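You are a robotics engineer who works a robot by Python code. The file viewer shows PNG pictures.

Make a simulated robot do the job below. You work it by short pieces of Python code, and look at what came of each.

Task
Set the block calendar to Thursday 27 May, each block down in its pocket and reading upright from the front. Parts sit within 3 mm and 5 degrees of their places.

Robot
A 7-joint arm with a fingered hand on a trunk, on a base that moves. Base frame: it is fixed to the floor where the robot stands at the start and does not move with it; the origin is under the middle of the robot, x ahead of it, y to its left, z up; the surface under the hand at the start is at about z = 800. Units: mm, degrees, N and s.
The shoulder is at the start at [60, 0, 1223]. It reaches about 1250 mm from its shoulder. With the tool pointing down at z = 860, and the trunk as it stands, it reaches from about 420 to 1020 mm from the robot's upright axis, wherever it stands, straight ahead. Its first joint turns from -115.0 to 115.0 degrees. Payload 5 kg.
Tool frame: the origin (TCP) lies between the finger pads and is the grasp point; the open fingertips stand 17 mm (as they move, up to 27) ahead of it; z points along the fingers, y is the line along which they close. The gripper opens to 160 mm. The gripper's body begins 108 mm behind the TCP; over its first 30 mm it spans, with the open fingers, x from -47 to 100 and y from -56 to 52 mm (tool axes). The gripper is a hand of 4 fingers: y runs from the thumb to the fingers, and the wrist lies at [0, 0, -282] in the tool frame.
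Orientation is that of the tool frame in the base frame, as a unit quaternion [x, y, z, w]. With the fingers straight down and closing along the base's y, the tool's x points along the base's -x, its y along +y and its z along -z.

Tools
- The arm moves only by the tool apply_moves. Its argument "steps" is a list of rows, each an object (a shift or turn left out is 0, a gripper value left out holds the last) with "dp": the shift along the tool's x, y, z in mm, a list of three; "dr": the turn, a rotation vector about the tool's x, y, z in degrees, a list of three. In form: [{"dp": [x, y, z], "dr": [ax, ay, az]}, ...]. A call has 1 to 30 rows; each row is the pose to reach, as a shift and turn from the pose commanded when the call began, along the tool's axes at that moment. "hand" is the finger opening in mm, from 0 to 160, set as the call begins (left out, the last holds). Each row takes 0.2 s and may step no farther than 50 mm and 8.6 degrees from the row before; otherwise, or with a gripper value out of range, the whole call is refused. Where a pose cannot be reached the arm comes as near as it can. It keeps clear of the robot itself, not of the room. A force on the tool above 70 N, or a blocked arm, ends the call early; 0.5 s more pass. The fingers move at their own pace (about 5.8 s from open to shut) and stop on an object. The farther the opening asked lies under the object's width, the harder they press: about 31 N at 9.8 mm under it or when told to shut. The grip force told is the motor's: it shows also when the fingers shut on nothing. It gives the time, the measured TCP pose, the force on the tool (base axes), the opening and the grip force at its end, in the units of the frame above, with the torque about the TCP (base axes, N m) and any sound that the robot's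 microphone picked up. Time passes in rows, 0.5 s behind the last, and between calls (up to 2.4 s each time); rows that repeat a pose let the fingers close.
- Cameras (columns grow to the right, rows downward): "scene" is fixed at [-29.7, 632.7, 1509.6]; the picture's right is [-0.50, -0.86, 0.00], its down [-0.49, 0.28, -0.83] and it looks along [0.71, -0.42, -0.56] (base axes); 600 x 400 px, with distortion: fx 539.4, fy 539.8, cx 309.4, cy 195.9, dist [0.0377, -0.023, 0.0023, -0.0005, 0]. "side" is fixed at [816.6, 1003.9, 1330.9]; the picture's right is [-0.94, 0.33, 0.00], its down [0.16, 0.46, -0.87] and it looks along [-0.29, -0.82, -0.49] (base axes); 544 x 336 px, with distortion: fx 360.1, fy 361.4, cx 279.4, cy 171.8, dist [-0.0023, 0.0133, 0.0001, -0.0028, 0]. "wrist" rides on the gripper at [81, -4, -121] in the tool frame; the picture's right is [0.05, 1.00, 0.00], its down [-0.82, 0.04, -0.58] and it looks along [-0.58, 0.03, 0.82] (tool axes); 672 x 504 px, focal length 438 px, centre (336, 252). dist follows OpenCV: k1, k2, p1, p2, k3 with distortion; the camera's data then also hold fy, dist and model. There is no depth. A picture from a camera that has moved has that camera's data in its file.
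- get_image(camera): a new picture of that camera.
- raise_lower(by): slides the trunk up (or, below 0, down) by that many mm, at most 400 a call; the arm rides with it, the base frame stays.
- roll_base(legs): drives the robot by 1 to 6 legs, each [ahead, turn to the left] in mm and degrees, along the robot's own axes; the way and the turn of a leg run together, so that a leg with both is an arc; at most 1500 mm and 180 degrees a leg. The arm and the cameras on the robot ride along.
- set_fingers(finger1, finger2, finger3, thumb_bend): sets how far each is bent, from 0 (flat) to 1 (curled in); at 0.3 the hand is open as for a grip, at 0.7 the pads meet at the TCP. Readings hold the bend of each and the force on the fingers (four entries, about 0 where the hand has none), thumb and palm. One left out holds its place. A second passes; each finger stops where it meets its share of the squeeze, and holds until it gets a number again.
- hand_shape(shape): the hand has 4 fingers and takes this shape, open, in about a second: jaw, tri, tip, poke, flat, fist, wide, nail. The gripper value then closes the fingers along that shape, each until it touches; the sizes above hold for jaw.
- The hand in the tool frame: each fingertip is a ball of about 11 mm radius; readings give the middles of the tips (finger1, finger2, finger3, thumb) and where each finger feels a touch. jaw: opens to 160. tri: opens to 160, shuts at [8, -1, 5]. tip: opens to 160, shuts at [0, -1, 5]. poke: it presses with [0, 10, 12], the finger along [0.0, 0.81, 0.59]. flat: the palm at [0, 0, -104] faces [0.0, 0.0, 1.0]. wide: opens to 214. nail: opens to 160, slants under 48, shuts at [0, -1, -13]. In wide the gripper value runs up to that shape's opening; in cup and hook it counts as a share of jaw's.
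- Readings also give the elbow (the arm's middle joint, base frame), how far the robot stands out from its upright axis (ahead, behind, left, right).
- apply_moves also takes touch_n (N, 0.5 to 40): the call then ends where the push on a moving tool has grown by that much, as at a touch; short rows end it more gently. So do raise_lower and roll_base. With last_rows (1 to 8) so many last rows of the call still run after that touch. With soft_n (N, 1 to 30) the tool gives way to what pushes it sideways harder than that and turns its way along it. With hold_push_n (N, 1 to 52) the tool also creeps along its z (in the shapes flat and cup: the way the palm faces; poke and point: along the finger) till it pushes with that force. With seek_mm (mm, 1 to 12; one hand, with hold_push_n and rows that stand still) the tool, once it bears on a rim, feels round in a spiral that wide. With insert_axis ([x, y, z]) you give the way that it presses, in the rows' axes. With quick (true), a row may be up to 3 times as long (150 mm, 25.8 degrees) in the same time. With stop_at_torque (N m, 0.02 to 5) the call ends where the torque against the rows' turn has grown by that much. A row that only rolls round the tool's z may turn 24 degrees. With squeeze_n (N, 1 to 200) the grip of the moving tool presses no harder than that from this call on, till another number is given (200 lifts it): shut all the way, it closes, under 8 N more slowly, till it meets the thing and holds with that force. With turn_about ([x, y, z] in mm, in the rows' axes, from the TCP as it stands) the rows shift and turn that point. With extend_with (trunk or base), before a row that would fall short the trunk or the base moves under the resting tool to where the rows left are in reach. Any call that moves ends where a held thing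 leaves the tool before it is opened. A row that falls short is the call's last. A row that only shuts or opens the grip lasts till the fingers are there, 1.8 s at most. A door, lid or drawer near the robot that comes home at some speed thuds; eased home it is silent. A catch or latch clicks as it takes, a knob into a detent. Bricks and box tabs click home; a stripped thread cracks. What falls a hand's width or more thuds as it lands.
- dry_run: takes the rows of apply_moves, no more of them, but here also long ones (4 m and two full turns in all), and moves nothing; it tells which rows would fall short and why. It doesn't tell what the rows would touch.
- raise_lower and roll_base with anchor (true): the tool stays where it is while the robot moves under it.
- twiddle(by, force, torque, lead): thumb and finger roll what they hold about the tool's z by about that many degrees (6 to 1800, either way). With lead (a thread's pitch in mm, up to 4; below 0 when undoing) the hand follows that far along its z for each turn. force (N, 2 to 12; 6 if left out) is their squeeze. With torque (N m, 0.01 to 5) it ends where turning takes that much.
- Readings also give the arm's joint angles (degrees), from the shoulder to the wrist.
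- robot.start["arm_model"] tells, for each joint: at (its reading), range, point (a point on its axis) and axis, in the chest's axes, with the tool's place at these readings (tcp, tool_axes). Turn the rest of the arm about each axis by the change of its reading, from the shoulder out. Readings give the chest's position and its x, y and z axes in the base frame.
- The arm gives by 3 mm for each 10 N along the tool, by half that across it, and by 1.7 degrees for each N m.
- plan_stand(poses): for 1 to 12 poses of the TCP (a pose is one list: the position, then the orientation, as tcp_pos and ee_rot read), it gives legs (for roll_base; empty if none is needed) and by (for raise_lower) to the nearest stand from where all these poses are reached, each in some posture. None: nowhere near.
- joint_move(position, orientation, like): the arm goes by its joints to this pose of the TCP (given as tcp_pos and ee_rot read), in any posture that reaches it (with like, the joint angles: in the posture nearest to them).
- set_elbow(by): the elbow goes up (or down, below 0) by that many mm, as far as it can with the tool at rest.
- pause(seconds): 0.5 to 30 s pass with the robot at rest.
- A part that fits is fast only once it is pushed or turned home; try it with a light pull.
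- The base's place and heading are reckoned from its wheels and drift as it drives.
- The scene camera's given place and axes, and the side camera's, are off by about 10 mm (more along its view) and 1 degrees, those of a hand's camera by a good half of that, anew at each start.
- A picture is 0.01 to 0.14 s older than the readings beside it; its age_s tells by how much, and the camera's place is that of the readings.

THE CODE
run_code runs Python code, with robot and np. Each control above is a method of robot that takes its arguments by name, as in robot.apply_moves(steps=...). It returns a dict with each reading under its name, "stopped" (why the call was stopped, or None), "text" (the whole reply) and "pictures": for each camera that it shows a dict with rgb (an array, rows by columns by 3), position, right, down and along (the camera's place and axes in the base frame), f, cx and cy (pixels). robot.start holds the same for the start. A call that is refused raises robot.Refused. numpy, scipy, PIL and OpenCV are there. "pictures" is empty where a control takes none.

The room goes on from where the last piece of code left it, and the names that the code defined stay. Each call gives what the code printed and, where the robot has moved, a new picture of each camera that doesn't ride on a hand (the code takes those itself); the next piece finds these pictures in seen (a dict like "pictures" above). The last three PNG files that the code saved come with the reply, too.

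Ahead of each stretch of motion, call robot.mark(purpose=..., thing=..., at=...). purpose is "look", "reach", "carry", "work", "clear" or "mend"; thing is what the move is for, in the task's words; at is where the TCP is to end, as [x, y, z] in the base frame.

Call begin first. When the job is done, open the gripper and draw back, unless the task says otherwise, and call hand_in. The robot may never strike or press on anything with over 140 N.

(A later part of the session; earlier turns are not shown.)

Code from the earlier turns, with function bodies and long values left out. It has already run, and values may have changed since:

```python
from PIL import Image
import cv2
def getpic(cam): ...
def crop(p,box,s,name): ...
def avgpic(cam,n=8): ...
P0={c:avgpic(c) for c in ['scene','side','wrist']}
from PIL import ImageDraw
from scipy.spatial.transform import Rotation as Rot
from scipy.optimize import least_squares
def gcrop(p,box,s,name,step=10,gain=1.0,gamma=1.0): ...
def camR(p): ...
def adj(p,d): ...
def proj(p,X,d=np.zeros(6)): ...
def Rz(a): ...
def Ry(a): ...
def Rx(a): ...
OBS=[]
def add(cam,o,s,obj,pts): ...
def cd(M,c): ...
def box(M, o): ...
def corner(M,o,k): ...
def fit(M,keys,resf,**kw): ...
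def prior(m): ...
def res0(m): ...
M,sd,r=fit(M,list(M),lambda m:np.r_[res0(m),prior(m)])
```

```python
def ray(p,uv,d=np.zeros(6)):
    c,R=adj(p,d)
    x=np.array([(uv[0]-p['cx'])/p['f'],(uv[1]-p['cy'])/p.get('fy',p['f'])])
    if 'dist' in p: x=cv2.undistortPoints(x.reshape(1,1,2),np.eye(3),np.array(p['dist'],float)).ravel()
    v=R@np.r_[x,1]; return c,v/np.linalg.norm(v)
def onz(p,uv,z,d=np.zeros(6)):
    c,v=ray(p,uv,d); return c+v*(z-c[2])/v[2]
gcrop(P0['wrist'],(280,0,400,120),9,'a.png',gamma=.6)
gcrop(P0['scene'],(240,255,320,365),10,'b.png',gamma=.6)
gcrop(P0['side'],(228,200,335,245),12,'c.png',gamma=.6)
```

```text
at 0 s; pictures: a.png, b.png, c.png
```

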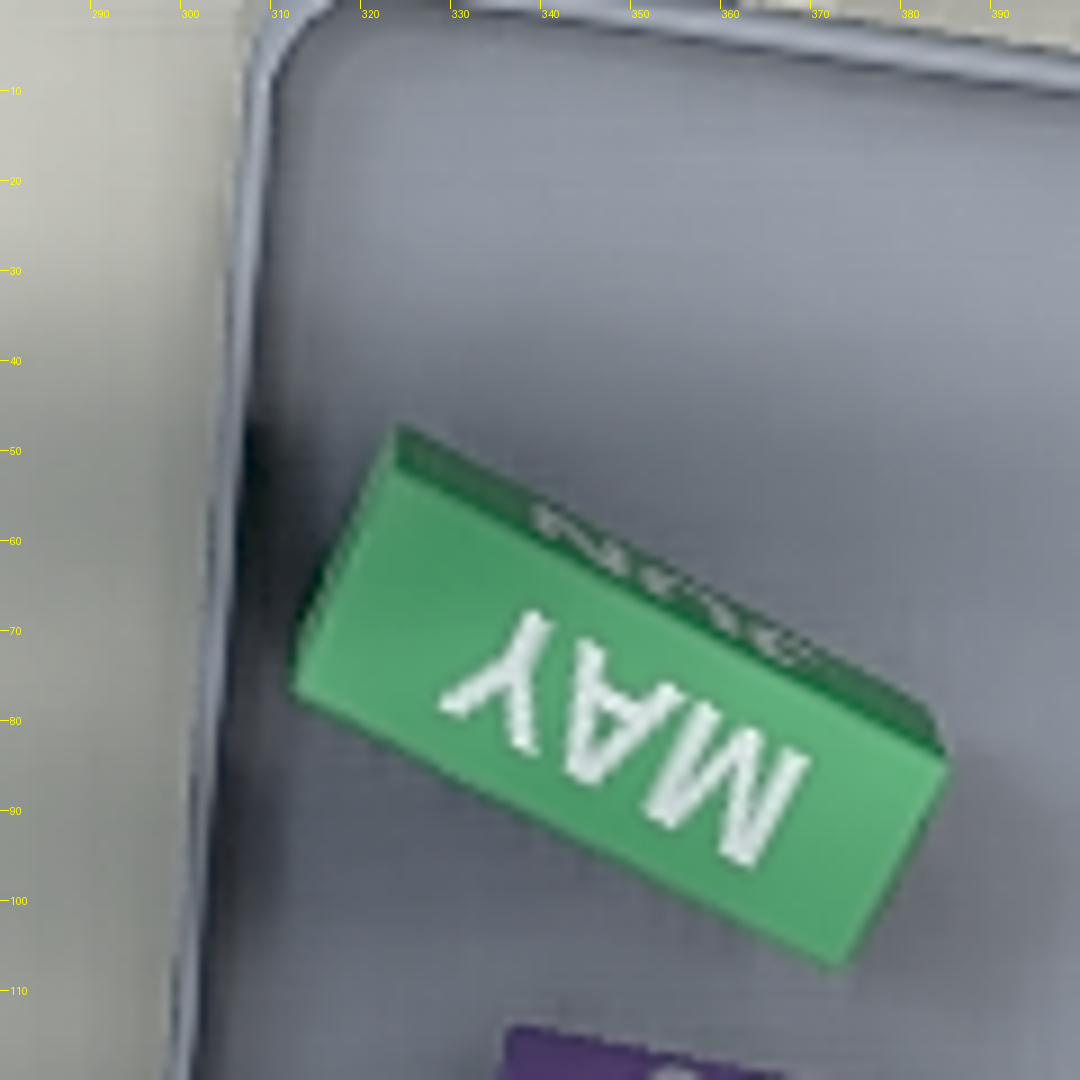

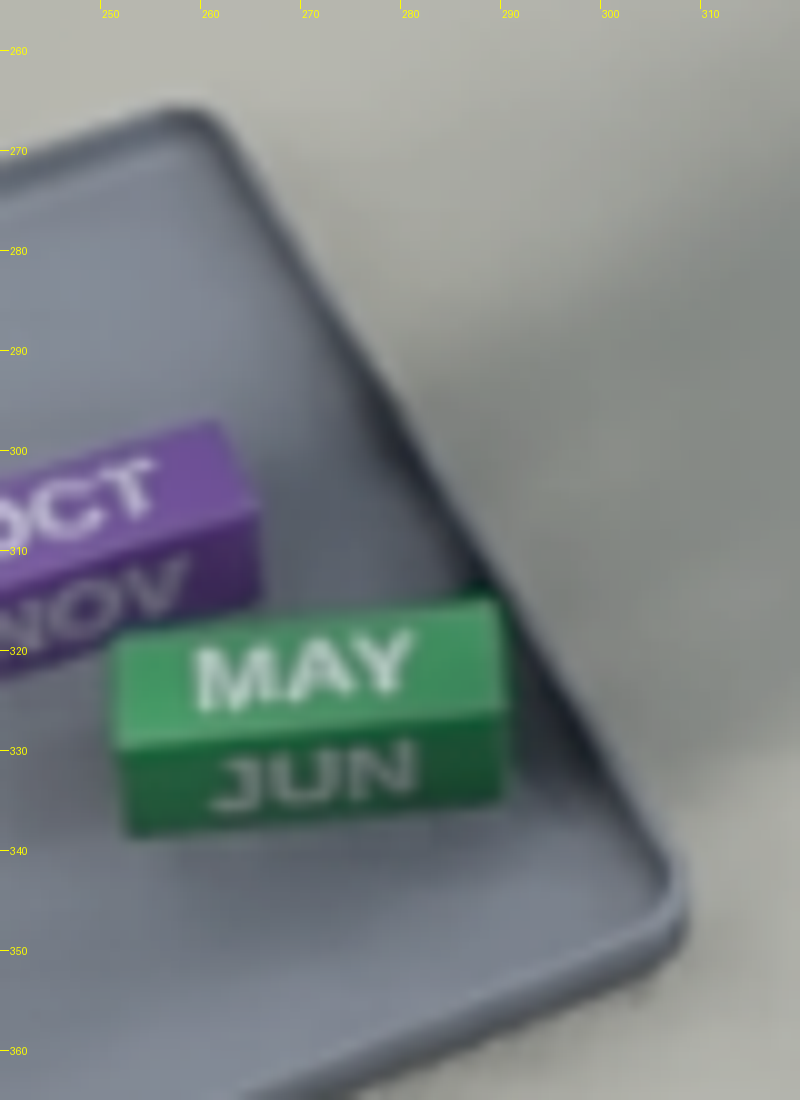

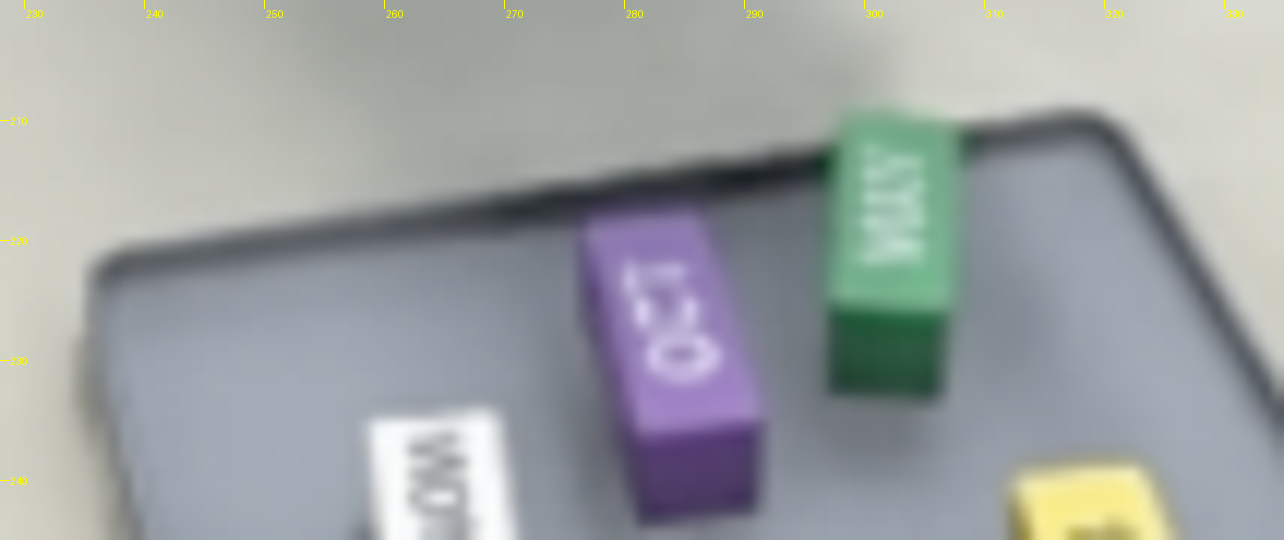

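```python
for z in [806,808,810,812,814]:
    print(z,'wrist',onz(P0['wrist'],(280+238/9,400/9),z,cd(M,'wrist')).round(1),onz(P0['wrist'],(280+188/9,1000/9),z,cd(M,'wrist')).round(1),
      'side',onz(P0['side'],(228+1000/12,200+117/12),z,cd(M,'side')).round(1),onz(P0['side'],(228+700/12,200+160/12),z,cd(M,'side')).round(1),
      'scene',onz(P0['scene'],(240+62.0,255+76.0),z,cd(M,'scene')).round(1))
    print('   near rim',onz(P0['wrist'],(280+900/9,48/9),z,cd(M,'wrist')).round(1),onz(P0['scene'],(240+45,255+101.3),z,cd(M,'scene')).round(1))
AM=robot.start['arm_model']
q_at=np.array(AM['at']); AX=np.array(AM['axis']); AX/=np.linalg.norm(AX,axis=1)[:,None]; PT=np.array(AM['point']); RNG=np.array(AM['range'])
CH=np.array(robot.start['chest position'])
def fk(q,ch=None):
    R=np.eye(3); t=np.zeros(3); pts=[]
    for i in range(7):
        pts.append(R@PT[i]+t)
        Ri=Rot.from_rotvec(AX[i]*np.radians(q[i]-q_at[i])).as_matrix(); ti=PT[i]-Ri@PT[i]
        t=R@ti+t; R=R@Ri
    c=CH if ch is None else ch
    return R@np.array(AM['tcp'])+t+c, R@np.array(AM['tool_axes']).T, np.array(pts)+c
print(fk(q_at)[0])
print(robot.dry_run(steps=[{'dp':[0,0,50],'dr':[0,0,0]}]))
print(robot.get_image(camera='wrist')['text'])
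print([a for a in dir(robot) if not a.startswith('_')])
```

```text
806 wrist [519.6 335.  806. ] [580.6 330.  806. ] side [501.8 329.4 806. ] [567.1 324.  806. ] scene [517.4 332.4 806. ]
   near rim [485.3 398.8 806. ] [486.7 381.  806. ]
808 wrist [519.2 335.1 808. ] [579.9 330.1 808. ] side [503. 332. 808.] [568.1 326.6 808. ] scene [515.8 333.2 808. ]
   near rim [485.1 398.6 808. ] [485.2 381.7 808. ]
810 wrist [518.9 335.2 810. ] [579.3 330.3 810. ] side [504.2 334.6 810. ] [569.  329.2 810. ] scene [514.3 334.1 810. ]
   near rim [484.9 398.4 810. ] [483.8 382.5 810. ]
812 wrist [518.5 335.3 812. ] [578.7 330.4 812. ] side [505.4 337.1 812. ] [570.  331.8 812. ] scene [512.7 334.9 812. ]
   near rim [484.7 398.2 812. ] [482.3 383.2 812. ]
814 wrist [518.2 335.4 814. ] [578.  330.5 814. ] side [506.6 339.7 814. ] [570.9 334.4 814. ] scene [511.2 335.8 814. ]
   near rim [484.5 398.  814. ] [480.8 383.9 814. ]
[ 525.7  362.6 1117.9]
{'stopped': None, 'text': 'every row is in reach\nfingertips at the last pose, as now bent (base frame): [[496.0, 453.0, 1060.0], [526.0, 453.0, 1060.0], [556.0, 453.0, 1060.0], [526.0, 271.0, 1063.0]]', 'every row is in reach': '', 'fingertips at the last pose, as now bent (base frame)': [[496.0, 453.0, 1060.0], [526.0, 453.0, 1060.0], [556.0, 453.0, 1060.0], [526.0, 271.0, 1063.0]], 'pictures': {}}
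taken
['Refused', 'start']
at 0 s; pictures: scene, side
```

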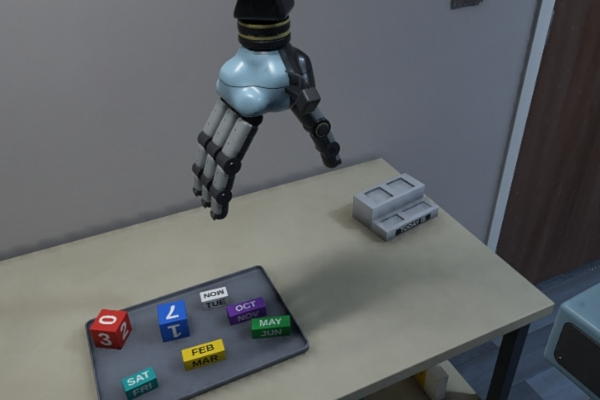

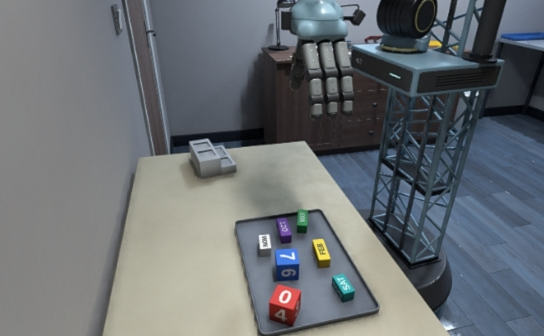

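```python
from scipy.spatial.transform import Slerp
RD=np.diag([-1.,1,-1])
def TR(yaw,lean,flip=False):
    # lean>0: wrist toward the far side of an object with that yaw
    return Rz(yaw)@Ry(lean)@(Rz(180) if flip else np.eye(3))@RD
CMD=[np.array(robot.start['tcp_pos'],float),Rot.from_quat(robot.start['ee_rot']).as_matrix()]
def rows(poses):
    return [{'dp':(CMD[1].T@(p-CMD[0])).round(3).tolist(),'dr':Rot.from_matrix(CMD[1].T@R).as_rotvec(degrees=True).round(3).tolist()} for p,R in poses]
def dry(poses): print(robot.dry_run(steps=rows(poses))['text'])
Z=np.array([0,0,1.])
cb=box(M,'blue')[0]; Rb=TR(M['bluea'],-40); pb=cb-Rb[:,2]*14
cR=box(M,'pR')[0]+19*Z; Rp=TR(M['sa'],-50,True); pp=cR-Rp[:,2]*14
cg=box(M,'green')[0]+8*Z; Rg=TR(M['greena'],40,True); pg=cg-Rg[:,2]*15
cM=box(M,'pM')[0]+14*Z; pm=cM-Rp[:,2]*15
seq=[(pb-Rb[:,2]*70,Rb),(pb,Rb),(pb+100*Z,Rb)]
for s in [.25,.5,.75,1]:
    R=TR(M['bluea']*(1-s)+M['sa']*s,-40-10*s)@Rz(180*s)
    seq.append(((pb+130*Z)*(1-s)+(pp+80*Z)*s,R))
seq+=[(pp,Rp),(pp+80*Z,Rp)]
dry(seq)
seq2=seq+[((pp+pg)/2+120*Z,TR(-10,0,True)),(pg+80*Z,Rg),(pg,Rg),(pg+80*Z,Rg),((pp+pg)/2+120*Z,TR(-10,0,True)),(pm+80*Z,Rp),(pm,Rp)]
dry(seq2)
def ik(p,R,q0,ch=None):
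    def f(q):
        pp_,RR,_=fk(q,ch)
        return np.r_[pp_-p,5*Rot.from_matrix(RR@R.T).as_rotvec(degrees=True),.02*(q-q0)]
    r=least_squares(f,np.clip(q0,RNG[:,0]+.01,RNG[:,1]-.01),bounds=(RNG[:,0],RNG[:,1])); return r.x,np.linalg.norm(r.fun[:6])
def simq(seq,q,n=6):
    p0,R0=CMD
    for p,R in seq:
        sl=Slerp([0,1],Rot.from_matrix([R0,R]))
        for s in np.linspace(0,1,n+1)[1:]: q,e=ik(p0+(p-p0)*s,sl(s).as_matrix(),q)
        print(p.round(),q.round(),round(e,1)); p0,R0=p,R
simq(seq2,q_at)
```

```text
every row is in reach
fingertips at the last pose, as now bent (base frame): [[743.0, -120.0, 980.0], [724.0, -122.0, 957.0], [705.0, -124.0, 934.0], [705.0, 59.0, 959.0]]
every row is in reach
fingertips at the last pose, as now bent (base frame): [[688.0, -124.0, 865.0], [669.0, -126.0, 842.0], [650.0, -127.0, 819.0], [650.0, 55.0, 844.0]]
[580. 524. 888.] [-74.  54. -20. 102. -57.  28.  39.] 0.0
[624. 513. 835.] [-71.  61. -21.  97. -59.  24.  40.] 0.0
[624. 513. 935.] [-68.  50. -18. 100. -56.  29.  32.] 0.0
[645. 377. 964.] [-84.  53. -49. 118. -51.   1.  71.] 0.0
[667. 240. 963.] [-81.  58. -59. 130. -27. -23.  85.] 0.0
[689. 104. 962.] [-60.  52. -52. 136. -19. -41. 102.] 0.0
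[711. -32. 962.] [-30.  47. -41. 135. -28. -53. 128.] 0.0
[711. -32. 882.] [-28.  58. -37. 132. -22. -60. 126.] 0.0
[711. -32. 962.] [-30.  47. -41. 135. -28. -53. 128.] 0.0
[632. 170. 978.] [ -1.  34.  19. 114. -19.  35. 133.] 0.0
[554. 371. 914.] [ -3.  59.  31.  92.   4.  61. 138.] 0.0
[554. 371. 834.] [ -4.  66.  29.  89.   3.  57. 136.] 0.0
[554. 371. 914.] [ -3.  59.  31.  92.   4.  61. 138.] 0.0
[632. 170. 978.] [ -1.  34.  19. 114. -19.  35. 133.] 0.0
[655. -36. 926.] [-17.  46. -27. 141. -21. -58. 112.] 0.0
[655. -36. 846.] [-16.  57. -24. 137. -16. -66. 111.] 0.0
at 0 s; pictures: scene, side
```

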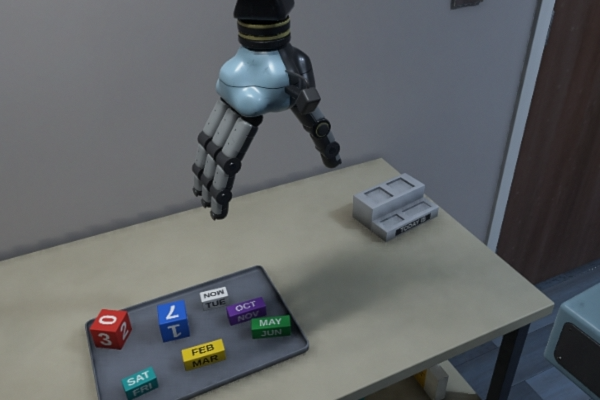

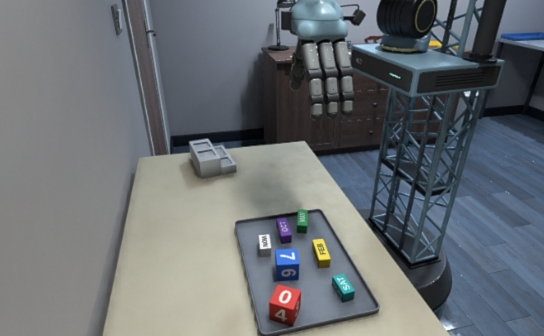

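```python
from scipy.interpolate import PchipInterpolator
from scipy.spatial.transform import RotationSpline
LOG=[]
def ang(Ra,Rb): return np.degrees(Rot.from_matrix(Ra.T@Rb).magnitude())
def path(wps,v=35.,w=7.5,ease=True,start=None):
    pts=[tuple(CMD) if start is None else start]+list(wps)
    L=[max(np.linalg.norm(b[0]-a[0])/v,ang(a[1],b[1])/w,.3) for a,b in zip(pts,pts[1:])]
    s=np.r_[0,np.cumsum(L)]
    fp=PchipInterpolator(s,np.array([p for p,_ in pts])); fr=Slerp(s,Rot.from_matrix([R for _,R in pts]))
    u=np.linspace(0,s[-1],600); Pp=fp(u); Rr=fr(u)
    dl=np.maximum(np.linalg.norm(np.diff(Pp,axis=0),axis=1)/v,np.degrees((Rr[:-1].inv()*Rr[1:]).magnitude())/w)+1e-9
    c=np.r_[0,np.cumsum(dl)]; mid=(c[1:]+c[:-1])/2
    sp=np.minimum(1,np.sqrt(np.minimum(mid,c[-1]-mid)/1.0+.02)) if ease else 1
    t=np.r_[0,np.cumsum(dl/sp)]; n=max(1,int(np.ceil(t[-1]-1e-3)))
    uu=np.clip(np.interp(np.linspace(0,t[-1],n+1)[1:],t,u),0,s[-1])
    return [(fp(x),fr(x).as_matrix()) for x in uu]
def meas(r): return np.array(r['tcp_pos'],float),Rot.from_quat(r['ee_rot']).as_matrix()
def run(poses,quiet=False,**kw):
    global LAST
    assert len(poses)<=30,len(poses)
    r=robot.apply_moves(steps=rows(poses),**kw); LAST=r
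    p,R=meas(r)
    if r['stopped']: CMD[0],CMD[1]=p,R
    else: CMD[0],CMD[1]=np.array(poses[-1][0]),np.array(poses[-1][1])
    LOG.append((CMD[0].copy(),CMD[1].copy(),{k:v for k,v in r.items() if k!='pictures'}))
    print('rows',len(poses),'stopped',r['stopped'],'err',(p-poses[-1][0]).round(1),Rot.from_matrix(R@poses[-1][1].T).as_rotvec(degrees=True).round(2))
    if not quiet: print(r['text'])
    return r
VIEWS=[]
def snap(name,n=6):
    p=avgpic('wrist',n); p['name']=name; p['tcp'],p['R']=meas(LAST); p['tips']=np.array(LAST['fingertips']); p['cmd']=(CMD[0].copy(),CMD[1].copy()); VIEWS.append(p); return p
robot.mark(purpose='reach',thing='blue number cube (7)',at=pb.round(1).tolist())
r=robot.hand_shape(shape='tip'); print(r['text'])
r=run(path([(pb-Rb[:,2]*75+15*Z,Rb)]),hand=62)
w1=snap('w1'); gcrop(w1,(0,0,672,504),2,'a.png',step=50)
```

```text
time_s: 0.9
tcp_pos: [525.9, 363.6, 1117.2]
ee_rot: [0.0, 1.0, 0.0, -0.001]
wrist_force: [1.4, -0.5, 0.5]
moment: [-0.01, 0.01, -0.03]
grip_width: 160.0
finger_force: 0.0
shape: tip
bend: [0.01, 0.3, 0.01, 0.25]
finger forces: [0.0, 0.0, 0.0, 0.1, 0.1, 0.1]
fingertips: [[30.0, 124.0, -13.9], [-0.4, 90.2, 7.5], [-30.1, 123.8, -14.1], [0.1, -93.1, 5.0]]
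joint angles: [-17.3, 22.6, 25.1, 111.0, -12.5, 49.0, -41.0]
elbow: [271.2, 86.4, 1667.6]
trunk travel left (down, up): [-578.0, 412.0]
robot x, y, heading: [-3.9, -1.6, 0.1]
stands out: [593.0, 310.0, 502.0, 350.0]
chest position: [0.2, 0.2, 1223.7]
chest axes: [[1.0, 0.0, -0.0001], [0.0, 1.0, -0.0002], [0.0001, 0.0002, 1.0]]
rows 10 stopped None err [ 0.5 -1.7 -0.3] [ 0.28 -0.23 -0.15]
time_s: 3.4
tcp_pos: [577.2, 522.7, 906.9]
ee_rot: [0.115, 0.932, -0.039, 0.341]
wrist_force: [-0.4, 0.7, -0.8]
moment: [0.02, 0.01, 0.02]
grip_width: 63.5
finger_force: 0.1
shape: tip
bend: [0.03, 0.55, 0.03, 0.53]
finger forces: [0.0, 0.0, 0.1, 0.0, 0.1, 0.0]
fingertips: [[29.9, 121.4, -12.2], [0.4, 40.6, 6.8], [-30.2, 122.8, -12.3], [0.5, -46.1, 4.8]]
joint angles: [-69.5, 50.9, -13.9, 102.5, -62.4, 31.7, 41.3]
elbow: [216.5, 385.4, 1507.7]
joints allow a turn about the tool's z of: [220.0, -220.0]
trunk travel left (down, up): [-578.0, 412.0]
robot x, y, heading: [-3.9, -1.6, 0.1]
stands out: [639.0, 310.0, 666.0, 350.0]
chest position: [-0.1, 0.4, 1223.8]
chest axes: [[1.0, 0.0, 0.0002], [0.0, 1.0, -0.0004], [-0.0002, 0.0004, 1.0]]
at 3 s; pictures: scene, side, a.png
```

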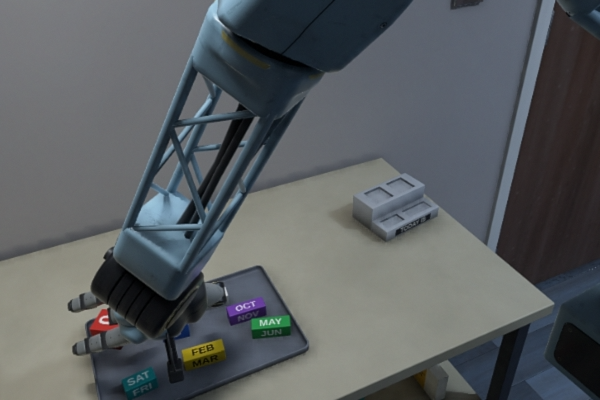

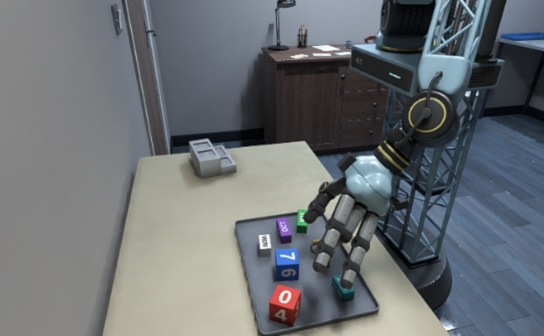

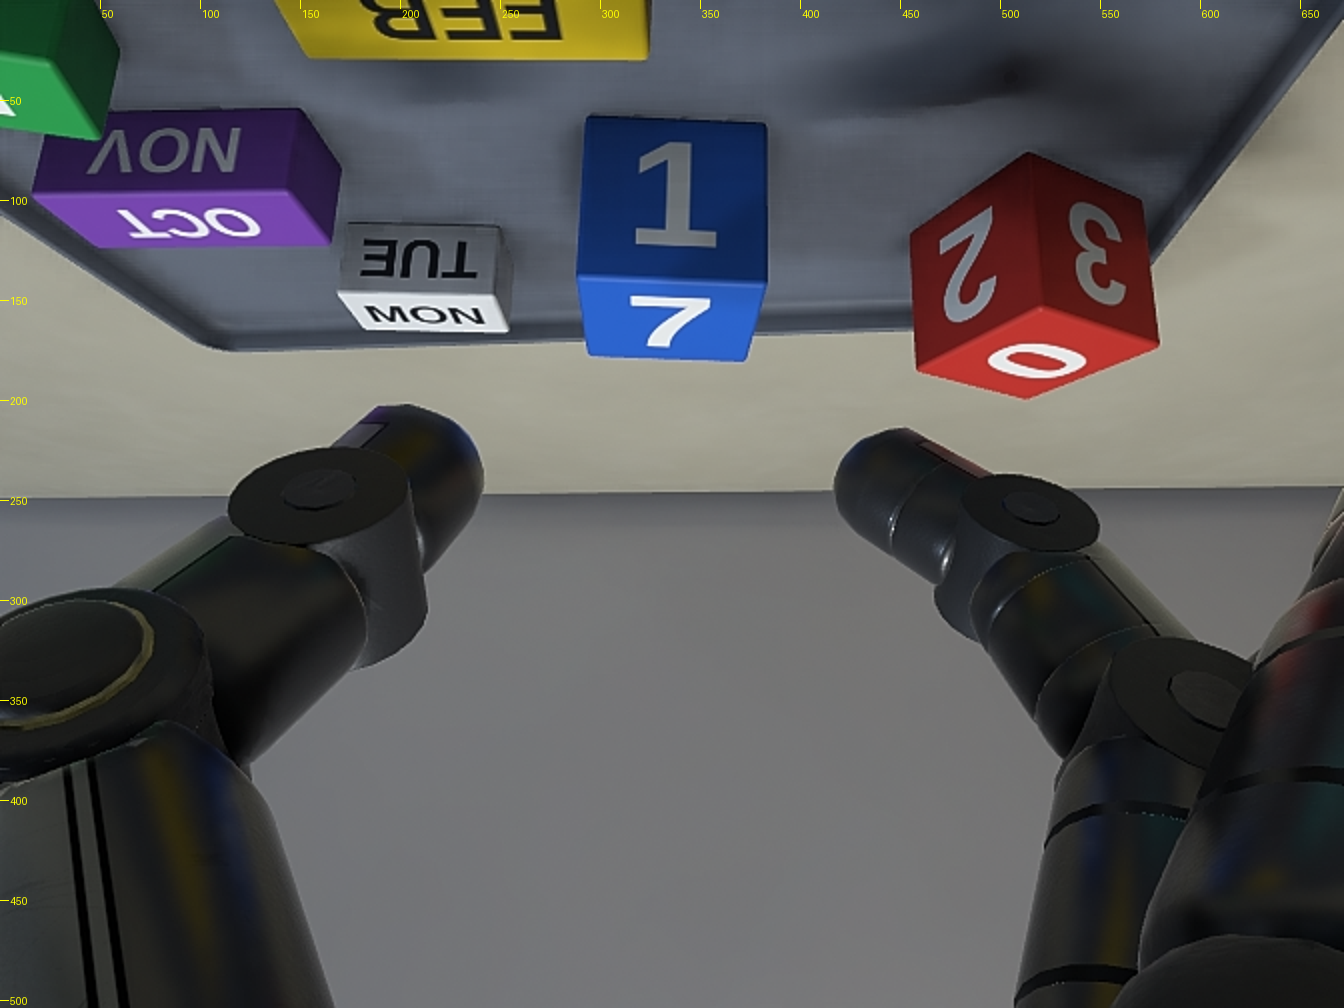

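```python
from scipy.ndimage import map_coordinates, gaussian_filter
import itertools
BL=['blue','red','green','purple','white','yellow','teal']
def hit(cam,X,b,eps=.6):
    c,R,h=b; o=R.T@(cam-c); d=R.T@(X-cam); h=h+eps
    with np.errstate(divide='ignore',invalid='ignore'):
        t1=(-h-o)/d; t2=(h-o)/d
    tn=np.minimum(t1,t2).max(); tf=np.maximum(t1,t2).min()
    return tn<tf and 0<tn<1-2.0/np.linalg.norm(d)
def edge_pts(b,E,cam,rad):
    # E rows: axis,s0,s1,s2 (s[axis]=fraction),silhouette
    c,R,h=b; a=E[:,0].astype(int); S=E[:,1:4]; A=np.eye(3)[a]; D=S*(1-A)
    X=S*h-D*rad; o=R.T@(cam-c)
    n=np.cross(A,X-o); n/=np.linalg.norm(n,axis=1)[:,None]; n*=np.sign((n*D).sum(1))[:,None]
    n=np.where(E[:,4:5]>0,n,D/np.sqrt(2))
    return c+(X+n*rad)@R.T, A@R.T
def measure(p,d,b,others,rad=.8,win=3.,mask=None,sp=5,thr=3.,edges=None):
    if 'sm' not in p: p['sm']=gaussian_filter((p['rgb']/255.)**1.5*255,(.6,.6,0))
    cam,_=adj(p,d); c,R,h=b; o=R.T@(cam-c); out=[]; H,W=p['rgb'].shape[:2]
    for a in range(3):
        i,j=[k for k in range(3) if k!=a]
        for si,sj in itertools.product([-1,1],[-1,1]):
            s=np.zeros(3); s[i]=si; s[j]=sj
            v=o-s*h; v/=np.linalg.norm(v); vi,vj=v[i]*si,v[j]*sj
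            if edges is None:
                if max(vi,vj)<0.03 or 0<min(vi,vj)<.12 or 0<max(vi,vj)<.12: continue
            elif not edges(a,s,v): continue
            sil=min(vi,vj)<=0
            e=np.array([[a,*s,sil]]*2,float); e[:,1+a]=[-1,1]
            X,_=edge_pts(b,e,cam,rad)
            if ((X-cam)@adj(p,d)[1][:,2]).min()<20: continue
            uv=proj(p,X,d); n=int(min(14,max(2,np.linalg.norm(uv[1]-uv[0])/sp)))
            E=np.array([[a,*s,sil]]*n,float); E[:,1+a]=np.linspace(-.78,.78,n)
            X,A=edge_pts(b,E,cam,rad); U=proj(p,X,d); T=proj(p,X+A,d)-U; T/=np.linalg.norm(T,axis=1)[:,None]
            for e,x,u,t in zip(E,X,U,T):
                if not(5<u[0]<W-5 and 5<u[1]<H-5): continue
                if mask is not None and mask[int(u[1]),int(u[0])]: continue
                if any(hit(cam,x,ob,1.0) for ob in others): continue
                nn=np.array([-t[1],t[0]]); ss=np.arange(-win,win+.01,.125)
                G=u[None,None]+ss[:,None,None]*nn+np.arange(-2,2.1,1)[None,:,None]*t-.5
                pr=np.stack([map_coordinates(p['sm'][...,k],[G[...,1],G[...,0]],order=1).mean(1) for k in range(3)],1)
                g=np.linalg.norm(gaussian_filter(np.gradient(pr,.125,axis=0),(3,0)),axis=1); k=g.argmax()
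                if k<2 or k>len(ss)-3 or g[k]<thr: continue
                out.append(np.r_[e,u+nn*ss[k],nn])
    return np.array(out).reshape(-1,9)
def eres(p,d,b,E,rad):
    X,_=edge_pts(b,E,adj(p,d)[0],rad); return ((proj(p,X,d)-E[:,5:7])*E[:,7:9]).sum(1)
def overlay(p,d,boxes,boxc,s,name,Es=[],gamma=1.,pts=[]):
    im=gcrop(p,boxc,s,None,step=20 if s>3 else 50,gamma=gamma); dr=ImageDraw.Draw(im); o=np.array(boxc[:2])
    for c,R,h in boxes:
        for a in range(3):
            for sg in itertools.product([-1,1],[-1,1]):
                s0=np.insert(np.array(sg,float),a,-1); s1=np.insert(np.array(sg,float),a,1)
                uv=(proj(p,np.array([c+R@(h*s0),c+R@(h*s1)]),d)-o)*s; dr.line([tuple(uv[0]),tuple(uv[1])],fill='magenta')
    for E in Es:
        for e in E:
            u=(e[5:7]-o)*s; dr.ellipse([u[0]-2,u[1]-2,u[0]+2,u[1]+2],outline='yellow')
    for X,rr in pts:
        cam=adj(p,d)[0]; v=X-cam; v/=np.linalg.norm(v); e1=np.cross(v,[.3,.5,.8]); e1/=np.linalg.norm(e1); e2=np.cross(v,e1)
        th=np.linspace(0,6.3,40); uv=(proj(p,X+rr*(np.cos(th)[:,None]*e1+np.sin(th)[:,None]*e2),d)-o)*s
        dr.line([tuple(x) for x in uv],fill='cyan')
    im.save(name)
w0=P0['wrist']; w0['name']='w0'; w0['tcp'],w0['R']=meas(robot.start); w0['tips']=np.array(robot.start['fingertips'])
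P0['scene']['name']='scene'; P0['side']['name']='side'
M['rad']=.8
def addview(p):
    for i in range(6): M.setdefault(p['name']+str(i),0.)
def vd(m,p): return cd(m,p['name']) if p['name'] in('scene','side') else cd(m,'wrist')+cd(m,p['name'])
addview(w0); addview(w1)
def polymask(polys):
    m=np.zeros((504,672),np.uint8)
    for q in polys: cv2.fillPoly(m,[np.array(q,np.int32)],1)
    return m>0
w0['mask']=polymask([[(540,504),(540,228),(560,217),(590,217),(570,170),(590,138),(672,138),(672,504)],[(0,232),(35,200),(70,190),(120,210),(170,504),(0,504)]])
SETS=[(w0,BL),(w1,BL),(P0['scene'],BL),(P0['side'],BL)]
def collect(M,SETS,win):
    out=[]
    for p,objs in SETS:
        for o in objs:
            E=measure(p,vd(M,p),box(M,o),[box(M,x) for x in objs if x!=o],M['rad'],win if p['name'][0]=='w' else 1.5,p.get('mask'))
            if len(E): out.append((p,o,E))
    return out
ST=['up','lo','pL','pR','pD','pM']
def resall(m,D):
    r=[eres(p,vd(m,p),box(m,o),E,m['rad'])/.5 for p,o,E in D]
    r+=[(proj(P0[c],corner(m,o,k),cd(m,c))[0]-uv)/.4 for c,o,k,uv in OBS if o in ST]
    r=np.concatenate(r); r=np.sign(r)*np.sqrt(2*np.log1p(r*r/2))
    return np.r_[r,prior(m),np.concatenate([cd(m,p['name'])/[.4,.4,.4,.08,.08,.08] for p,_ in SETS if p['name'][0]=='w']),(m['rad']-.8)/.3]
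tipsW=lambda p:[(p['tcp']+p['R']@t,11) for t in p['tips']]
overlay(w1,vd(M,w1),[box(M,o) for o in BL],(0,0,672,300),2,'a.png',pts=tipsW(w1))
for win in [8,4,2.5]:
    D=collect(M,SETS[1:2],win)+collect(M,SETS[:1]+SETS[2:],2.)
    M,sd,r=fit(M,list(M),lambda m:resall(m,D),max_nfev=12); print(win,len(r.fun),np.sqrt(np.mean(r.fun**2)))
def show(keys=None):
    for k in keys or M: print(k,round(M[k],2),'±',round(sd.get(k,0),2),end=' | ')
    print()
show()
overlay(w1,vd(M,w1),[box(M,o) for o in BL],(0,0,672,300),2,'b.png',[E for p,o,E in D if p is w1],pts=tipsW(w1))
```

```text
8 986 0.9782647360117275
4 1099 0.6193710031289917
2.5 1127 0.5913542764886814
zt 808.38 ± 2.51 | z0 808.12 ± 2.74 | cube 43.43 ± 0.27 | bw 23.68 ± 0.17 | lm 63.53 ± 0.41 | ld 45.39 ± 0.3 | sx 682.13 ± 2.37 | sy -2.86 ± 4.79 | sa 5.28 ± 0.24 | W 149.04 ± 1.26 | Du 61.18 ± 0.79 | Dl 45.19 ± 0.71 | Hu 55.79 ± 0.74 | Hl 24.9 ± 0.74 | pc 44.83 ± 0.58 | pcx 30.72 ± 0.63 | pcy 31.17 ± 0.48 | pbx -24.0 ± 0.66 | pbw 25.64 ± 0.82 | pdy 40.41 ± 0.83 | pdl 46.82 ± 1.23 | pmy -29.56 ± 0.84 | pml 64.11 ± 1.34 | bluex 627.59 ± 1.82 | bluey 509.35 ± 3.32 | bluea -13.92 ± 0.23 | redx 663.31 ± 1.67 | redy 601.07 ± 3.41 | reda 50.66 ± 0.21 | greenx 540.47 ± 2.35 | greeny 374.0 ± 3.35 | greena -23.75 ± 0.28 | purplex 593.78 ± 2.05 | purpley 393.99 ± 3.35 | purplea -7.97 ± 0.22 | whitex 649.15 ± 1.76 | whitey 429.86 ± 3.34 | whitea -11.29 ± 0.32 | yellowx 544.89 ± 2.24 | yellowy 490.03 ± 3.29 | yellowa -10.78 ± 0.23 | tealx 544.66 ± 2.22 | tealy 589.99 ± 3.38 | teala 0.13 ± 0.36 | scene0 0.93 ± 4.04 | scene1 -3.02 ± 2.82 | scene2 8.84 ± 6.04 | scene3 -0.34 ± 0.14 | scene4 0.07 ± 0.2 | scene5 0.57 ± 0.12 | side0 4.48 ± 2.89 | side1 -1.12 ± 2.26 | side2 -5.75 ± 4.81 | side3 0.37 ± 0.13 | side4 -0.67 ± 0.18 | side5 -0.66 ±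 0.16 | wrist0 -1.3 ± 3.26 | wrist1 1.25 ± 2.29 | wrist2 -9.44 ± 2.64 | wrist3 0.16 ± 0.08 | wrist4 -0.17 ± 0.15 | wrist5 0.18 ± 0.1 | rad 0.97 ± 0.16 | w00 0.1 ± 0.38 | w01 0.11 ± 0.39 | w02 -0.02 ± 0.39 | w03 0.05 ± 0.07 | w04 0.07 ± 0.07 | w05 -0.01 ± 0.07 | w10 -0.12 ± 0.38 | w11 -0.1 ± 0.39 | w12 -0.03 ± 0.39 | w13 -0.04 ± 0.07 | w14 -0.08 ± 0.07 | w15 0.02 ± 0.07 |
at 3 s; pictures: a.png, b.png
```

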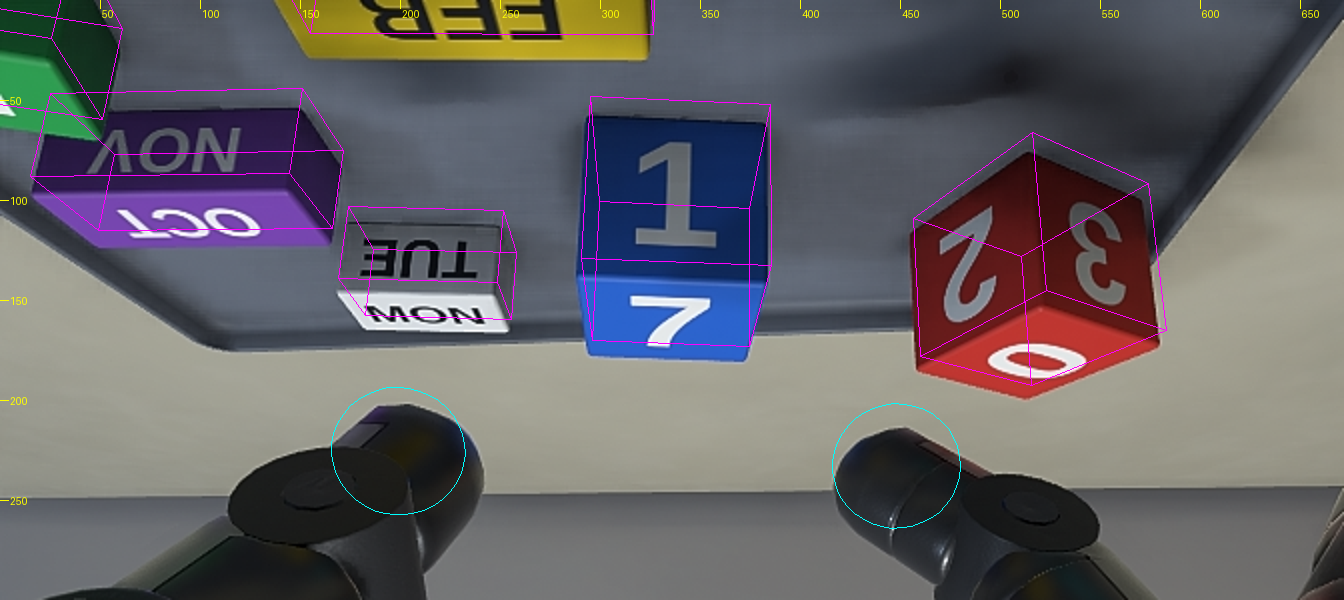

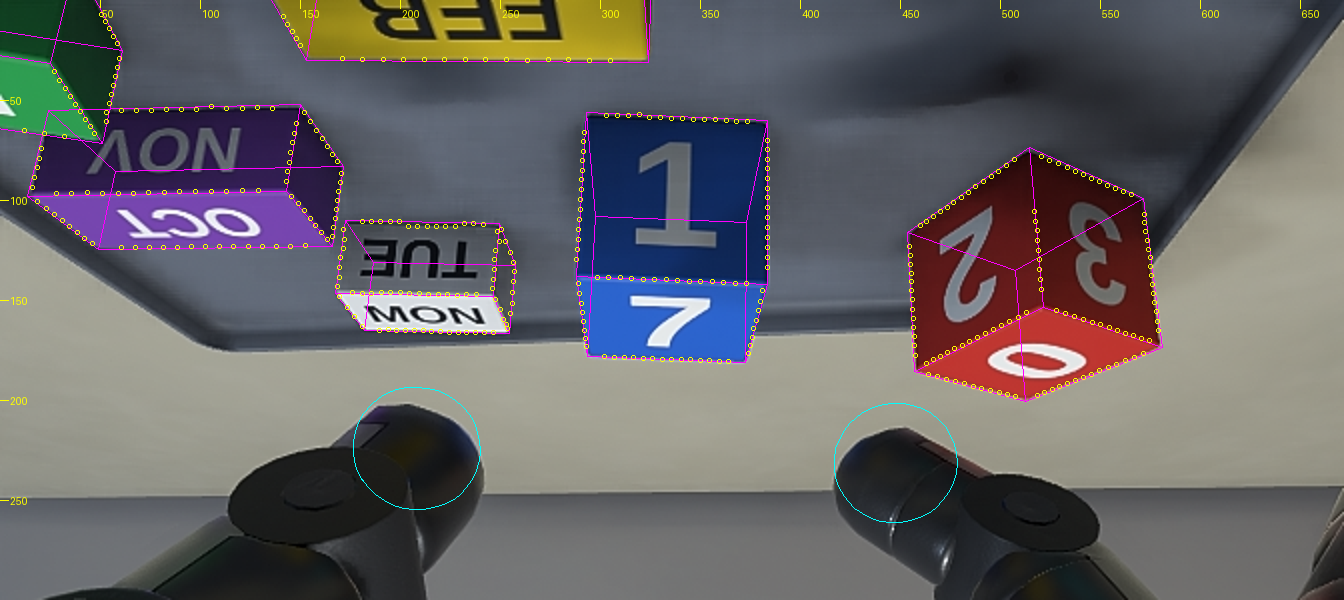

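```python
overlay(w0,vd(M,w0),[],(0,120,672,380),2,'a.png',pts=tipsW(w0),gamma=.5)
overlay(w1,vd(M,w1),[],(100,180,280,340),6,'b.png',pts=tipsW(w1),gamma=.5)
overlay(w1,vd(M,w1),[],(400,180,580,340),6,'c.png',pts=tipsW(w1),gamma=.5)
for p in (w0,w1): print((p['R'].T@(p['position']-p['tcp'])).round(2),(p['R'].T@camR(p)).round(4).T.tolist())
```

```text
[  81.84   -4.6  -121.34] [[0.0514, 0.9987, 0.0007], [-0.8143, 0.0423, -0.5788], [-0.5781, 0.0292, 0.8154]]
[  80.6   -2.2 -121. ] [[0.0519, 0.9986, 0.0024], [-0.8152, 0.0438, -0.5775], [-0.5769, 0.028, 0.8164]]
at 3 s; pictures: a.png, b.png, c.png
```

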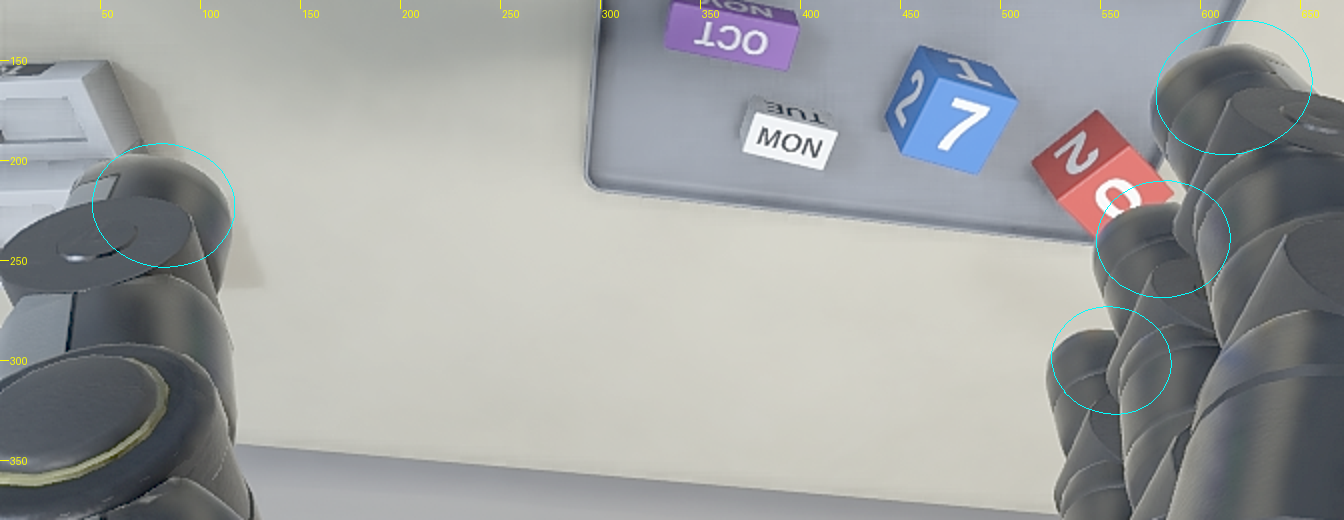

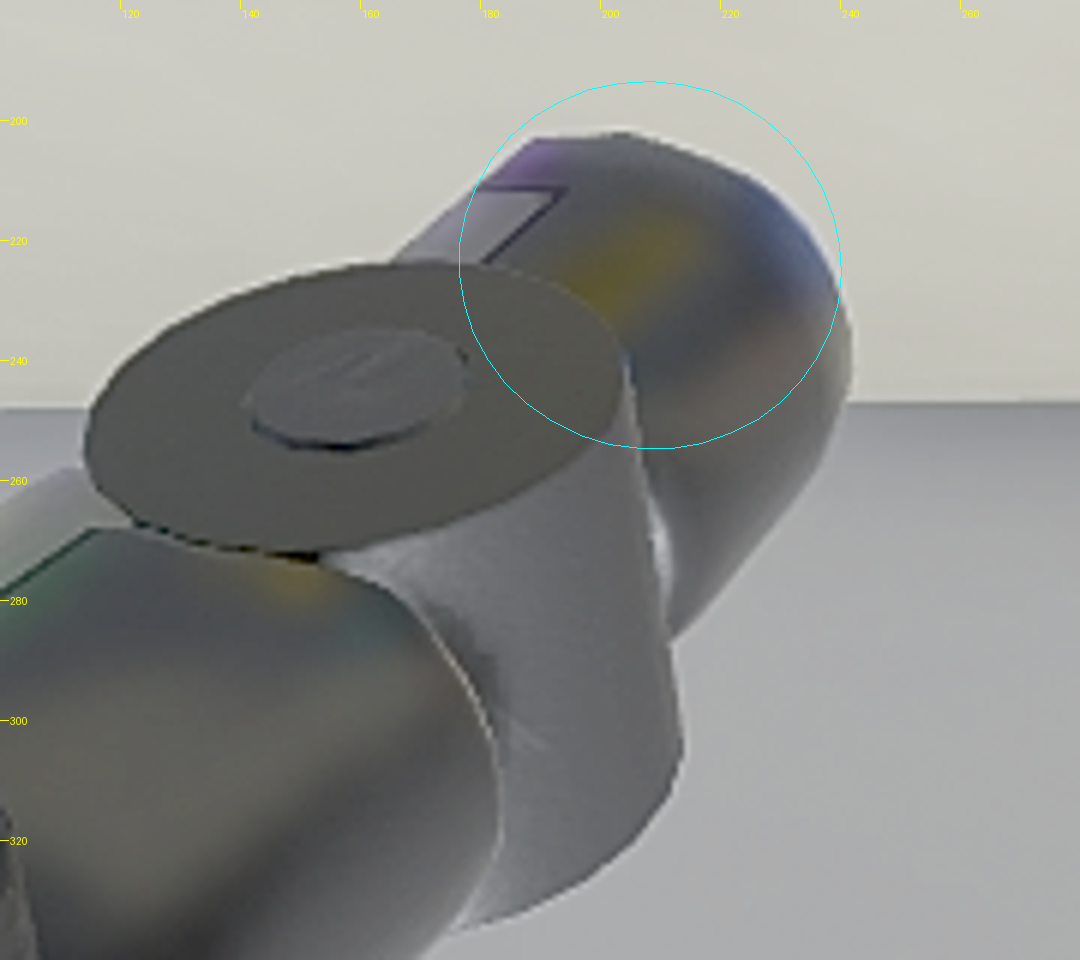

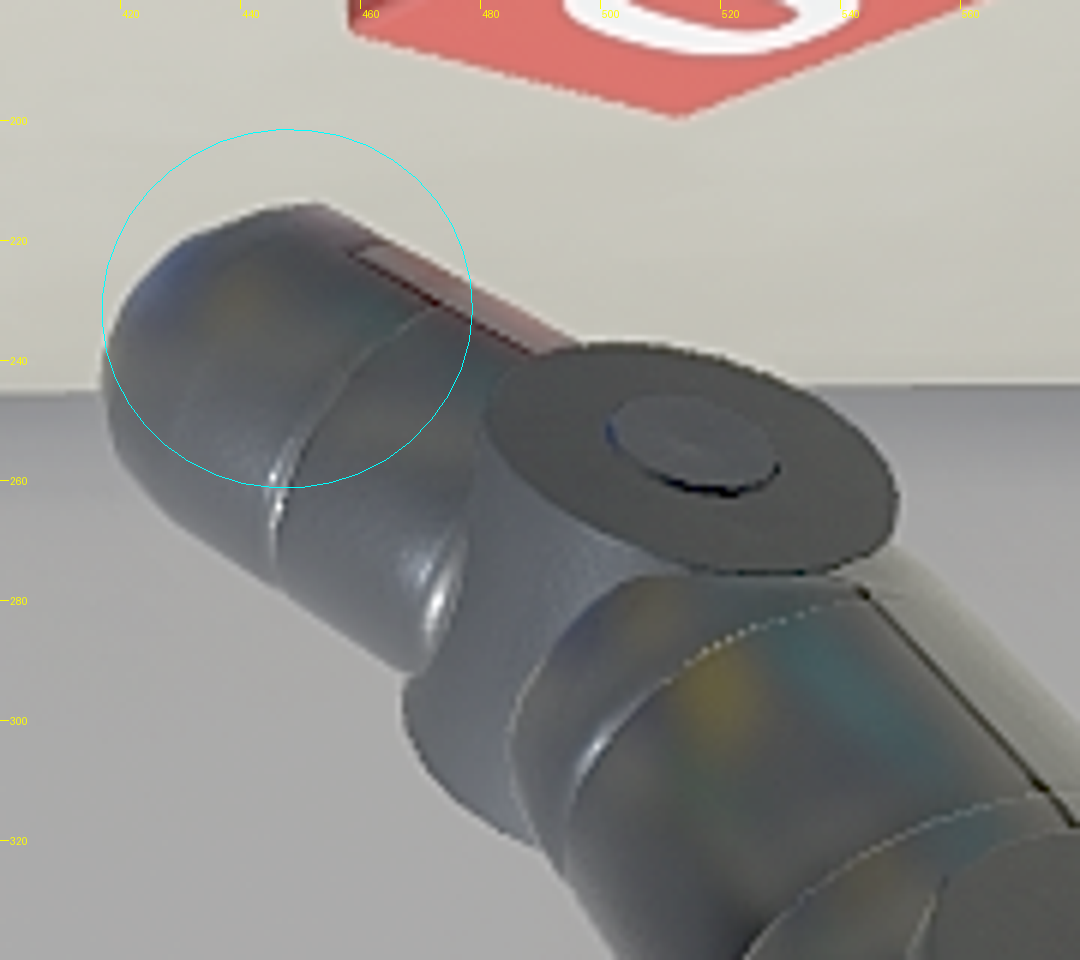

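```python
TIPOBS=[(w1,1,[(400+u/6,180+v/6) for u,v in [(103,375),(115,450),(170,520),(125,300),(180,242),(250,212)]]),
 (w1,3,[(100+u/6,180+v/6) for u,v in [(852,350),(835,440),(830,265),(780,205),(700,160),(625,133)]]),
 (w0,3,[(116,228),(110,211),(98,201.5),(80,197)]),(w0,0,[(575.3,172),(580,157),(595,146),(579,185)]),(w0,1,[(546.3,250),(551,235),(565,225),(550,267)]),(w0,2,[(523,310),(527,296),(540,287),(526,326)])]
M['rf']=11.;M['rt']=12.
def tipres(m):
    out=[]
    for p,i,us in TIPOBS:
        X=p['position']+p['R']@(p['tips'][i]-np.array([81.3,-4,-121.2]))
        for u in us:
            c,v=ray(p,u,cd(m,'wrist')); out.append(np.linalg.norm(np.cross(X-c,v))-(m['rt'] if i==3 else m['rf']))
    return np.r_[np.array(out)/1.0,(m['rf']-11)/.5,(m['rt']-12)/.7]
M,sd,r=fit(M,list(M),lambda m:np.r_[resall(m,D),tipres(m)],max_nfev=15); print(np.sqrt(np.mean(r.fun**2)),tipres(M).round(1)); show()
overlay(w1,vd(M,w1),[box(M,o) for o in BL],(0,0,672,300),2,'b.png',pts=tipsW(w1))
for uv in [(654,55),(612,138)]: print('rim +y',onz(w0,uv,M['zt']+8,vd(M,w0)))
for uv in [(660,5),(582,123)]: print('rim +y',onz(w1,uv,M['zt']+8,vd(M,w1)))
```

```text
0.5990959404579359 [ 0.   0.1  0.1  0.  -0.1  0.  -0.7 -0.1 -0.9 -1.  -0.7  0.7 -0.   0.9
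  1.   0.9 -0.2  0.5  0.1 -1.  -0.5 -0.6 -0.9  0.6  0.1 -0.4 -1.1  1.6
 -0.6 -0. ]
zt 803.81 ± 0.76 | z0 803.43 ± 1.3 | cube 43.67 ± 0.13 | bw 23.81 ± 0.11 | lm 63.88 ± 0.21 | ld 45.65 ± 0.17 | sx 680.34 ± 1.56 | sy -4.62 ± 1.87 | sa 5.11 ± 0.22 | W 149.8 ± 0.95 | Du 61.56 ± 0.72 | Dl 45.44 ± 0.66 | Hu 56.12 ± 0.68 | Hl 25.05 ± 0.73 | pc 45.09 ± 0.53 | pcx 30.91 ± 0.61 | pcy 31.33 ± 0.45 | pbx -24.13 ± 0.65 | pbw 25.79 ± 0.81 | pdy 40.62 ± 0.8 | pdl 47.06 ± 1.21 | pmy -29.71 ± 0.82 | pml 64.43 ± 1.29 | bluex 627.0 ± 0.8 | bluey 510.59 ± 0.62 | bluea -14.09 ± 0.21 | redx 663.23 ± 0.89 | redy 602.73 ± 0.74 | reda 50.48 ± 0.19 | greenx 538.91 ± 0.8 | greeny 374.75 ± 0.66 | greena -23.97 ± 0.26 | purplex 592.63 ± 0.79 | purpley 394.64 ± 0.63 | purplea -8.16 ± 0.21 | whitex 648.5 ± 0.81 | whitey 430.52 ± 0.63 | whitea -11.46 ± 0.31 | yellowx 543.71 ± 0.79 | yellowy 491.42 ± 0.61 | yellowa -10.96 ± 0.22 | tealx 543.77 ± 0.87 | tealy 591.87 ± 0.7 | teala -0.06 ± 0.35 | scene0 0.39 ± 2.99 | scene1 0.57 ± 2.42 | scene2 4.73 ± 2.42 | scene3 -0.34 ± 0.14 | scene4 0.17 ± 0.19 | scene5 0.69 ± 0.11 | side0 3.56 ± 2.37 | side1 1.74 ± 2.02 | side2 -8.75 ± 2.13 | side3 0.34 ± 0.13 | side4 -0.51 ± 0.16 | side5 -0.59 ± 0.16 | wrist0 0.69 ± 0.65 | wrist1 -2.86 ± 0.42 | wrist2 -10.07 ± 0.94 | wrist3 0.1 ± 0.08 | wrist4 -0.36 ± 0.12 | wrist5 0.23 ± 0.09 | rad 0.95 ± 0.16 | w00 0.07 ± 0.38 | w01 0.44 ± 0.38 | w02 0.24 ± 0.39 | w03 -0.03 ± 0.07 | w04 0.04 ± 0.07 | w05 0.04 ± 0.07 | w10 -0.21 ± 0.38 | w11 -0.17 ± 0.39 | w12 -0.43 ± 0.37 | w13 -0.01 ± 0.07 | w14 -0.07 ± 0.07 | w15 0.02 ± 0.06 | rf 10.68 ± 0.39 | rt 12.0 ± 0.43 | 
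rim +y [507.44104362 653.73684297 811.80704751]
rim +y [586.59322387 647.31032074 811.80704751]
rim +y [588.75339103 643.69883136 811.80704751]
rim +y [672.10422733 641.06066379 811.80704751]
at 3 s; pictures: b.png
```

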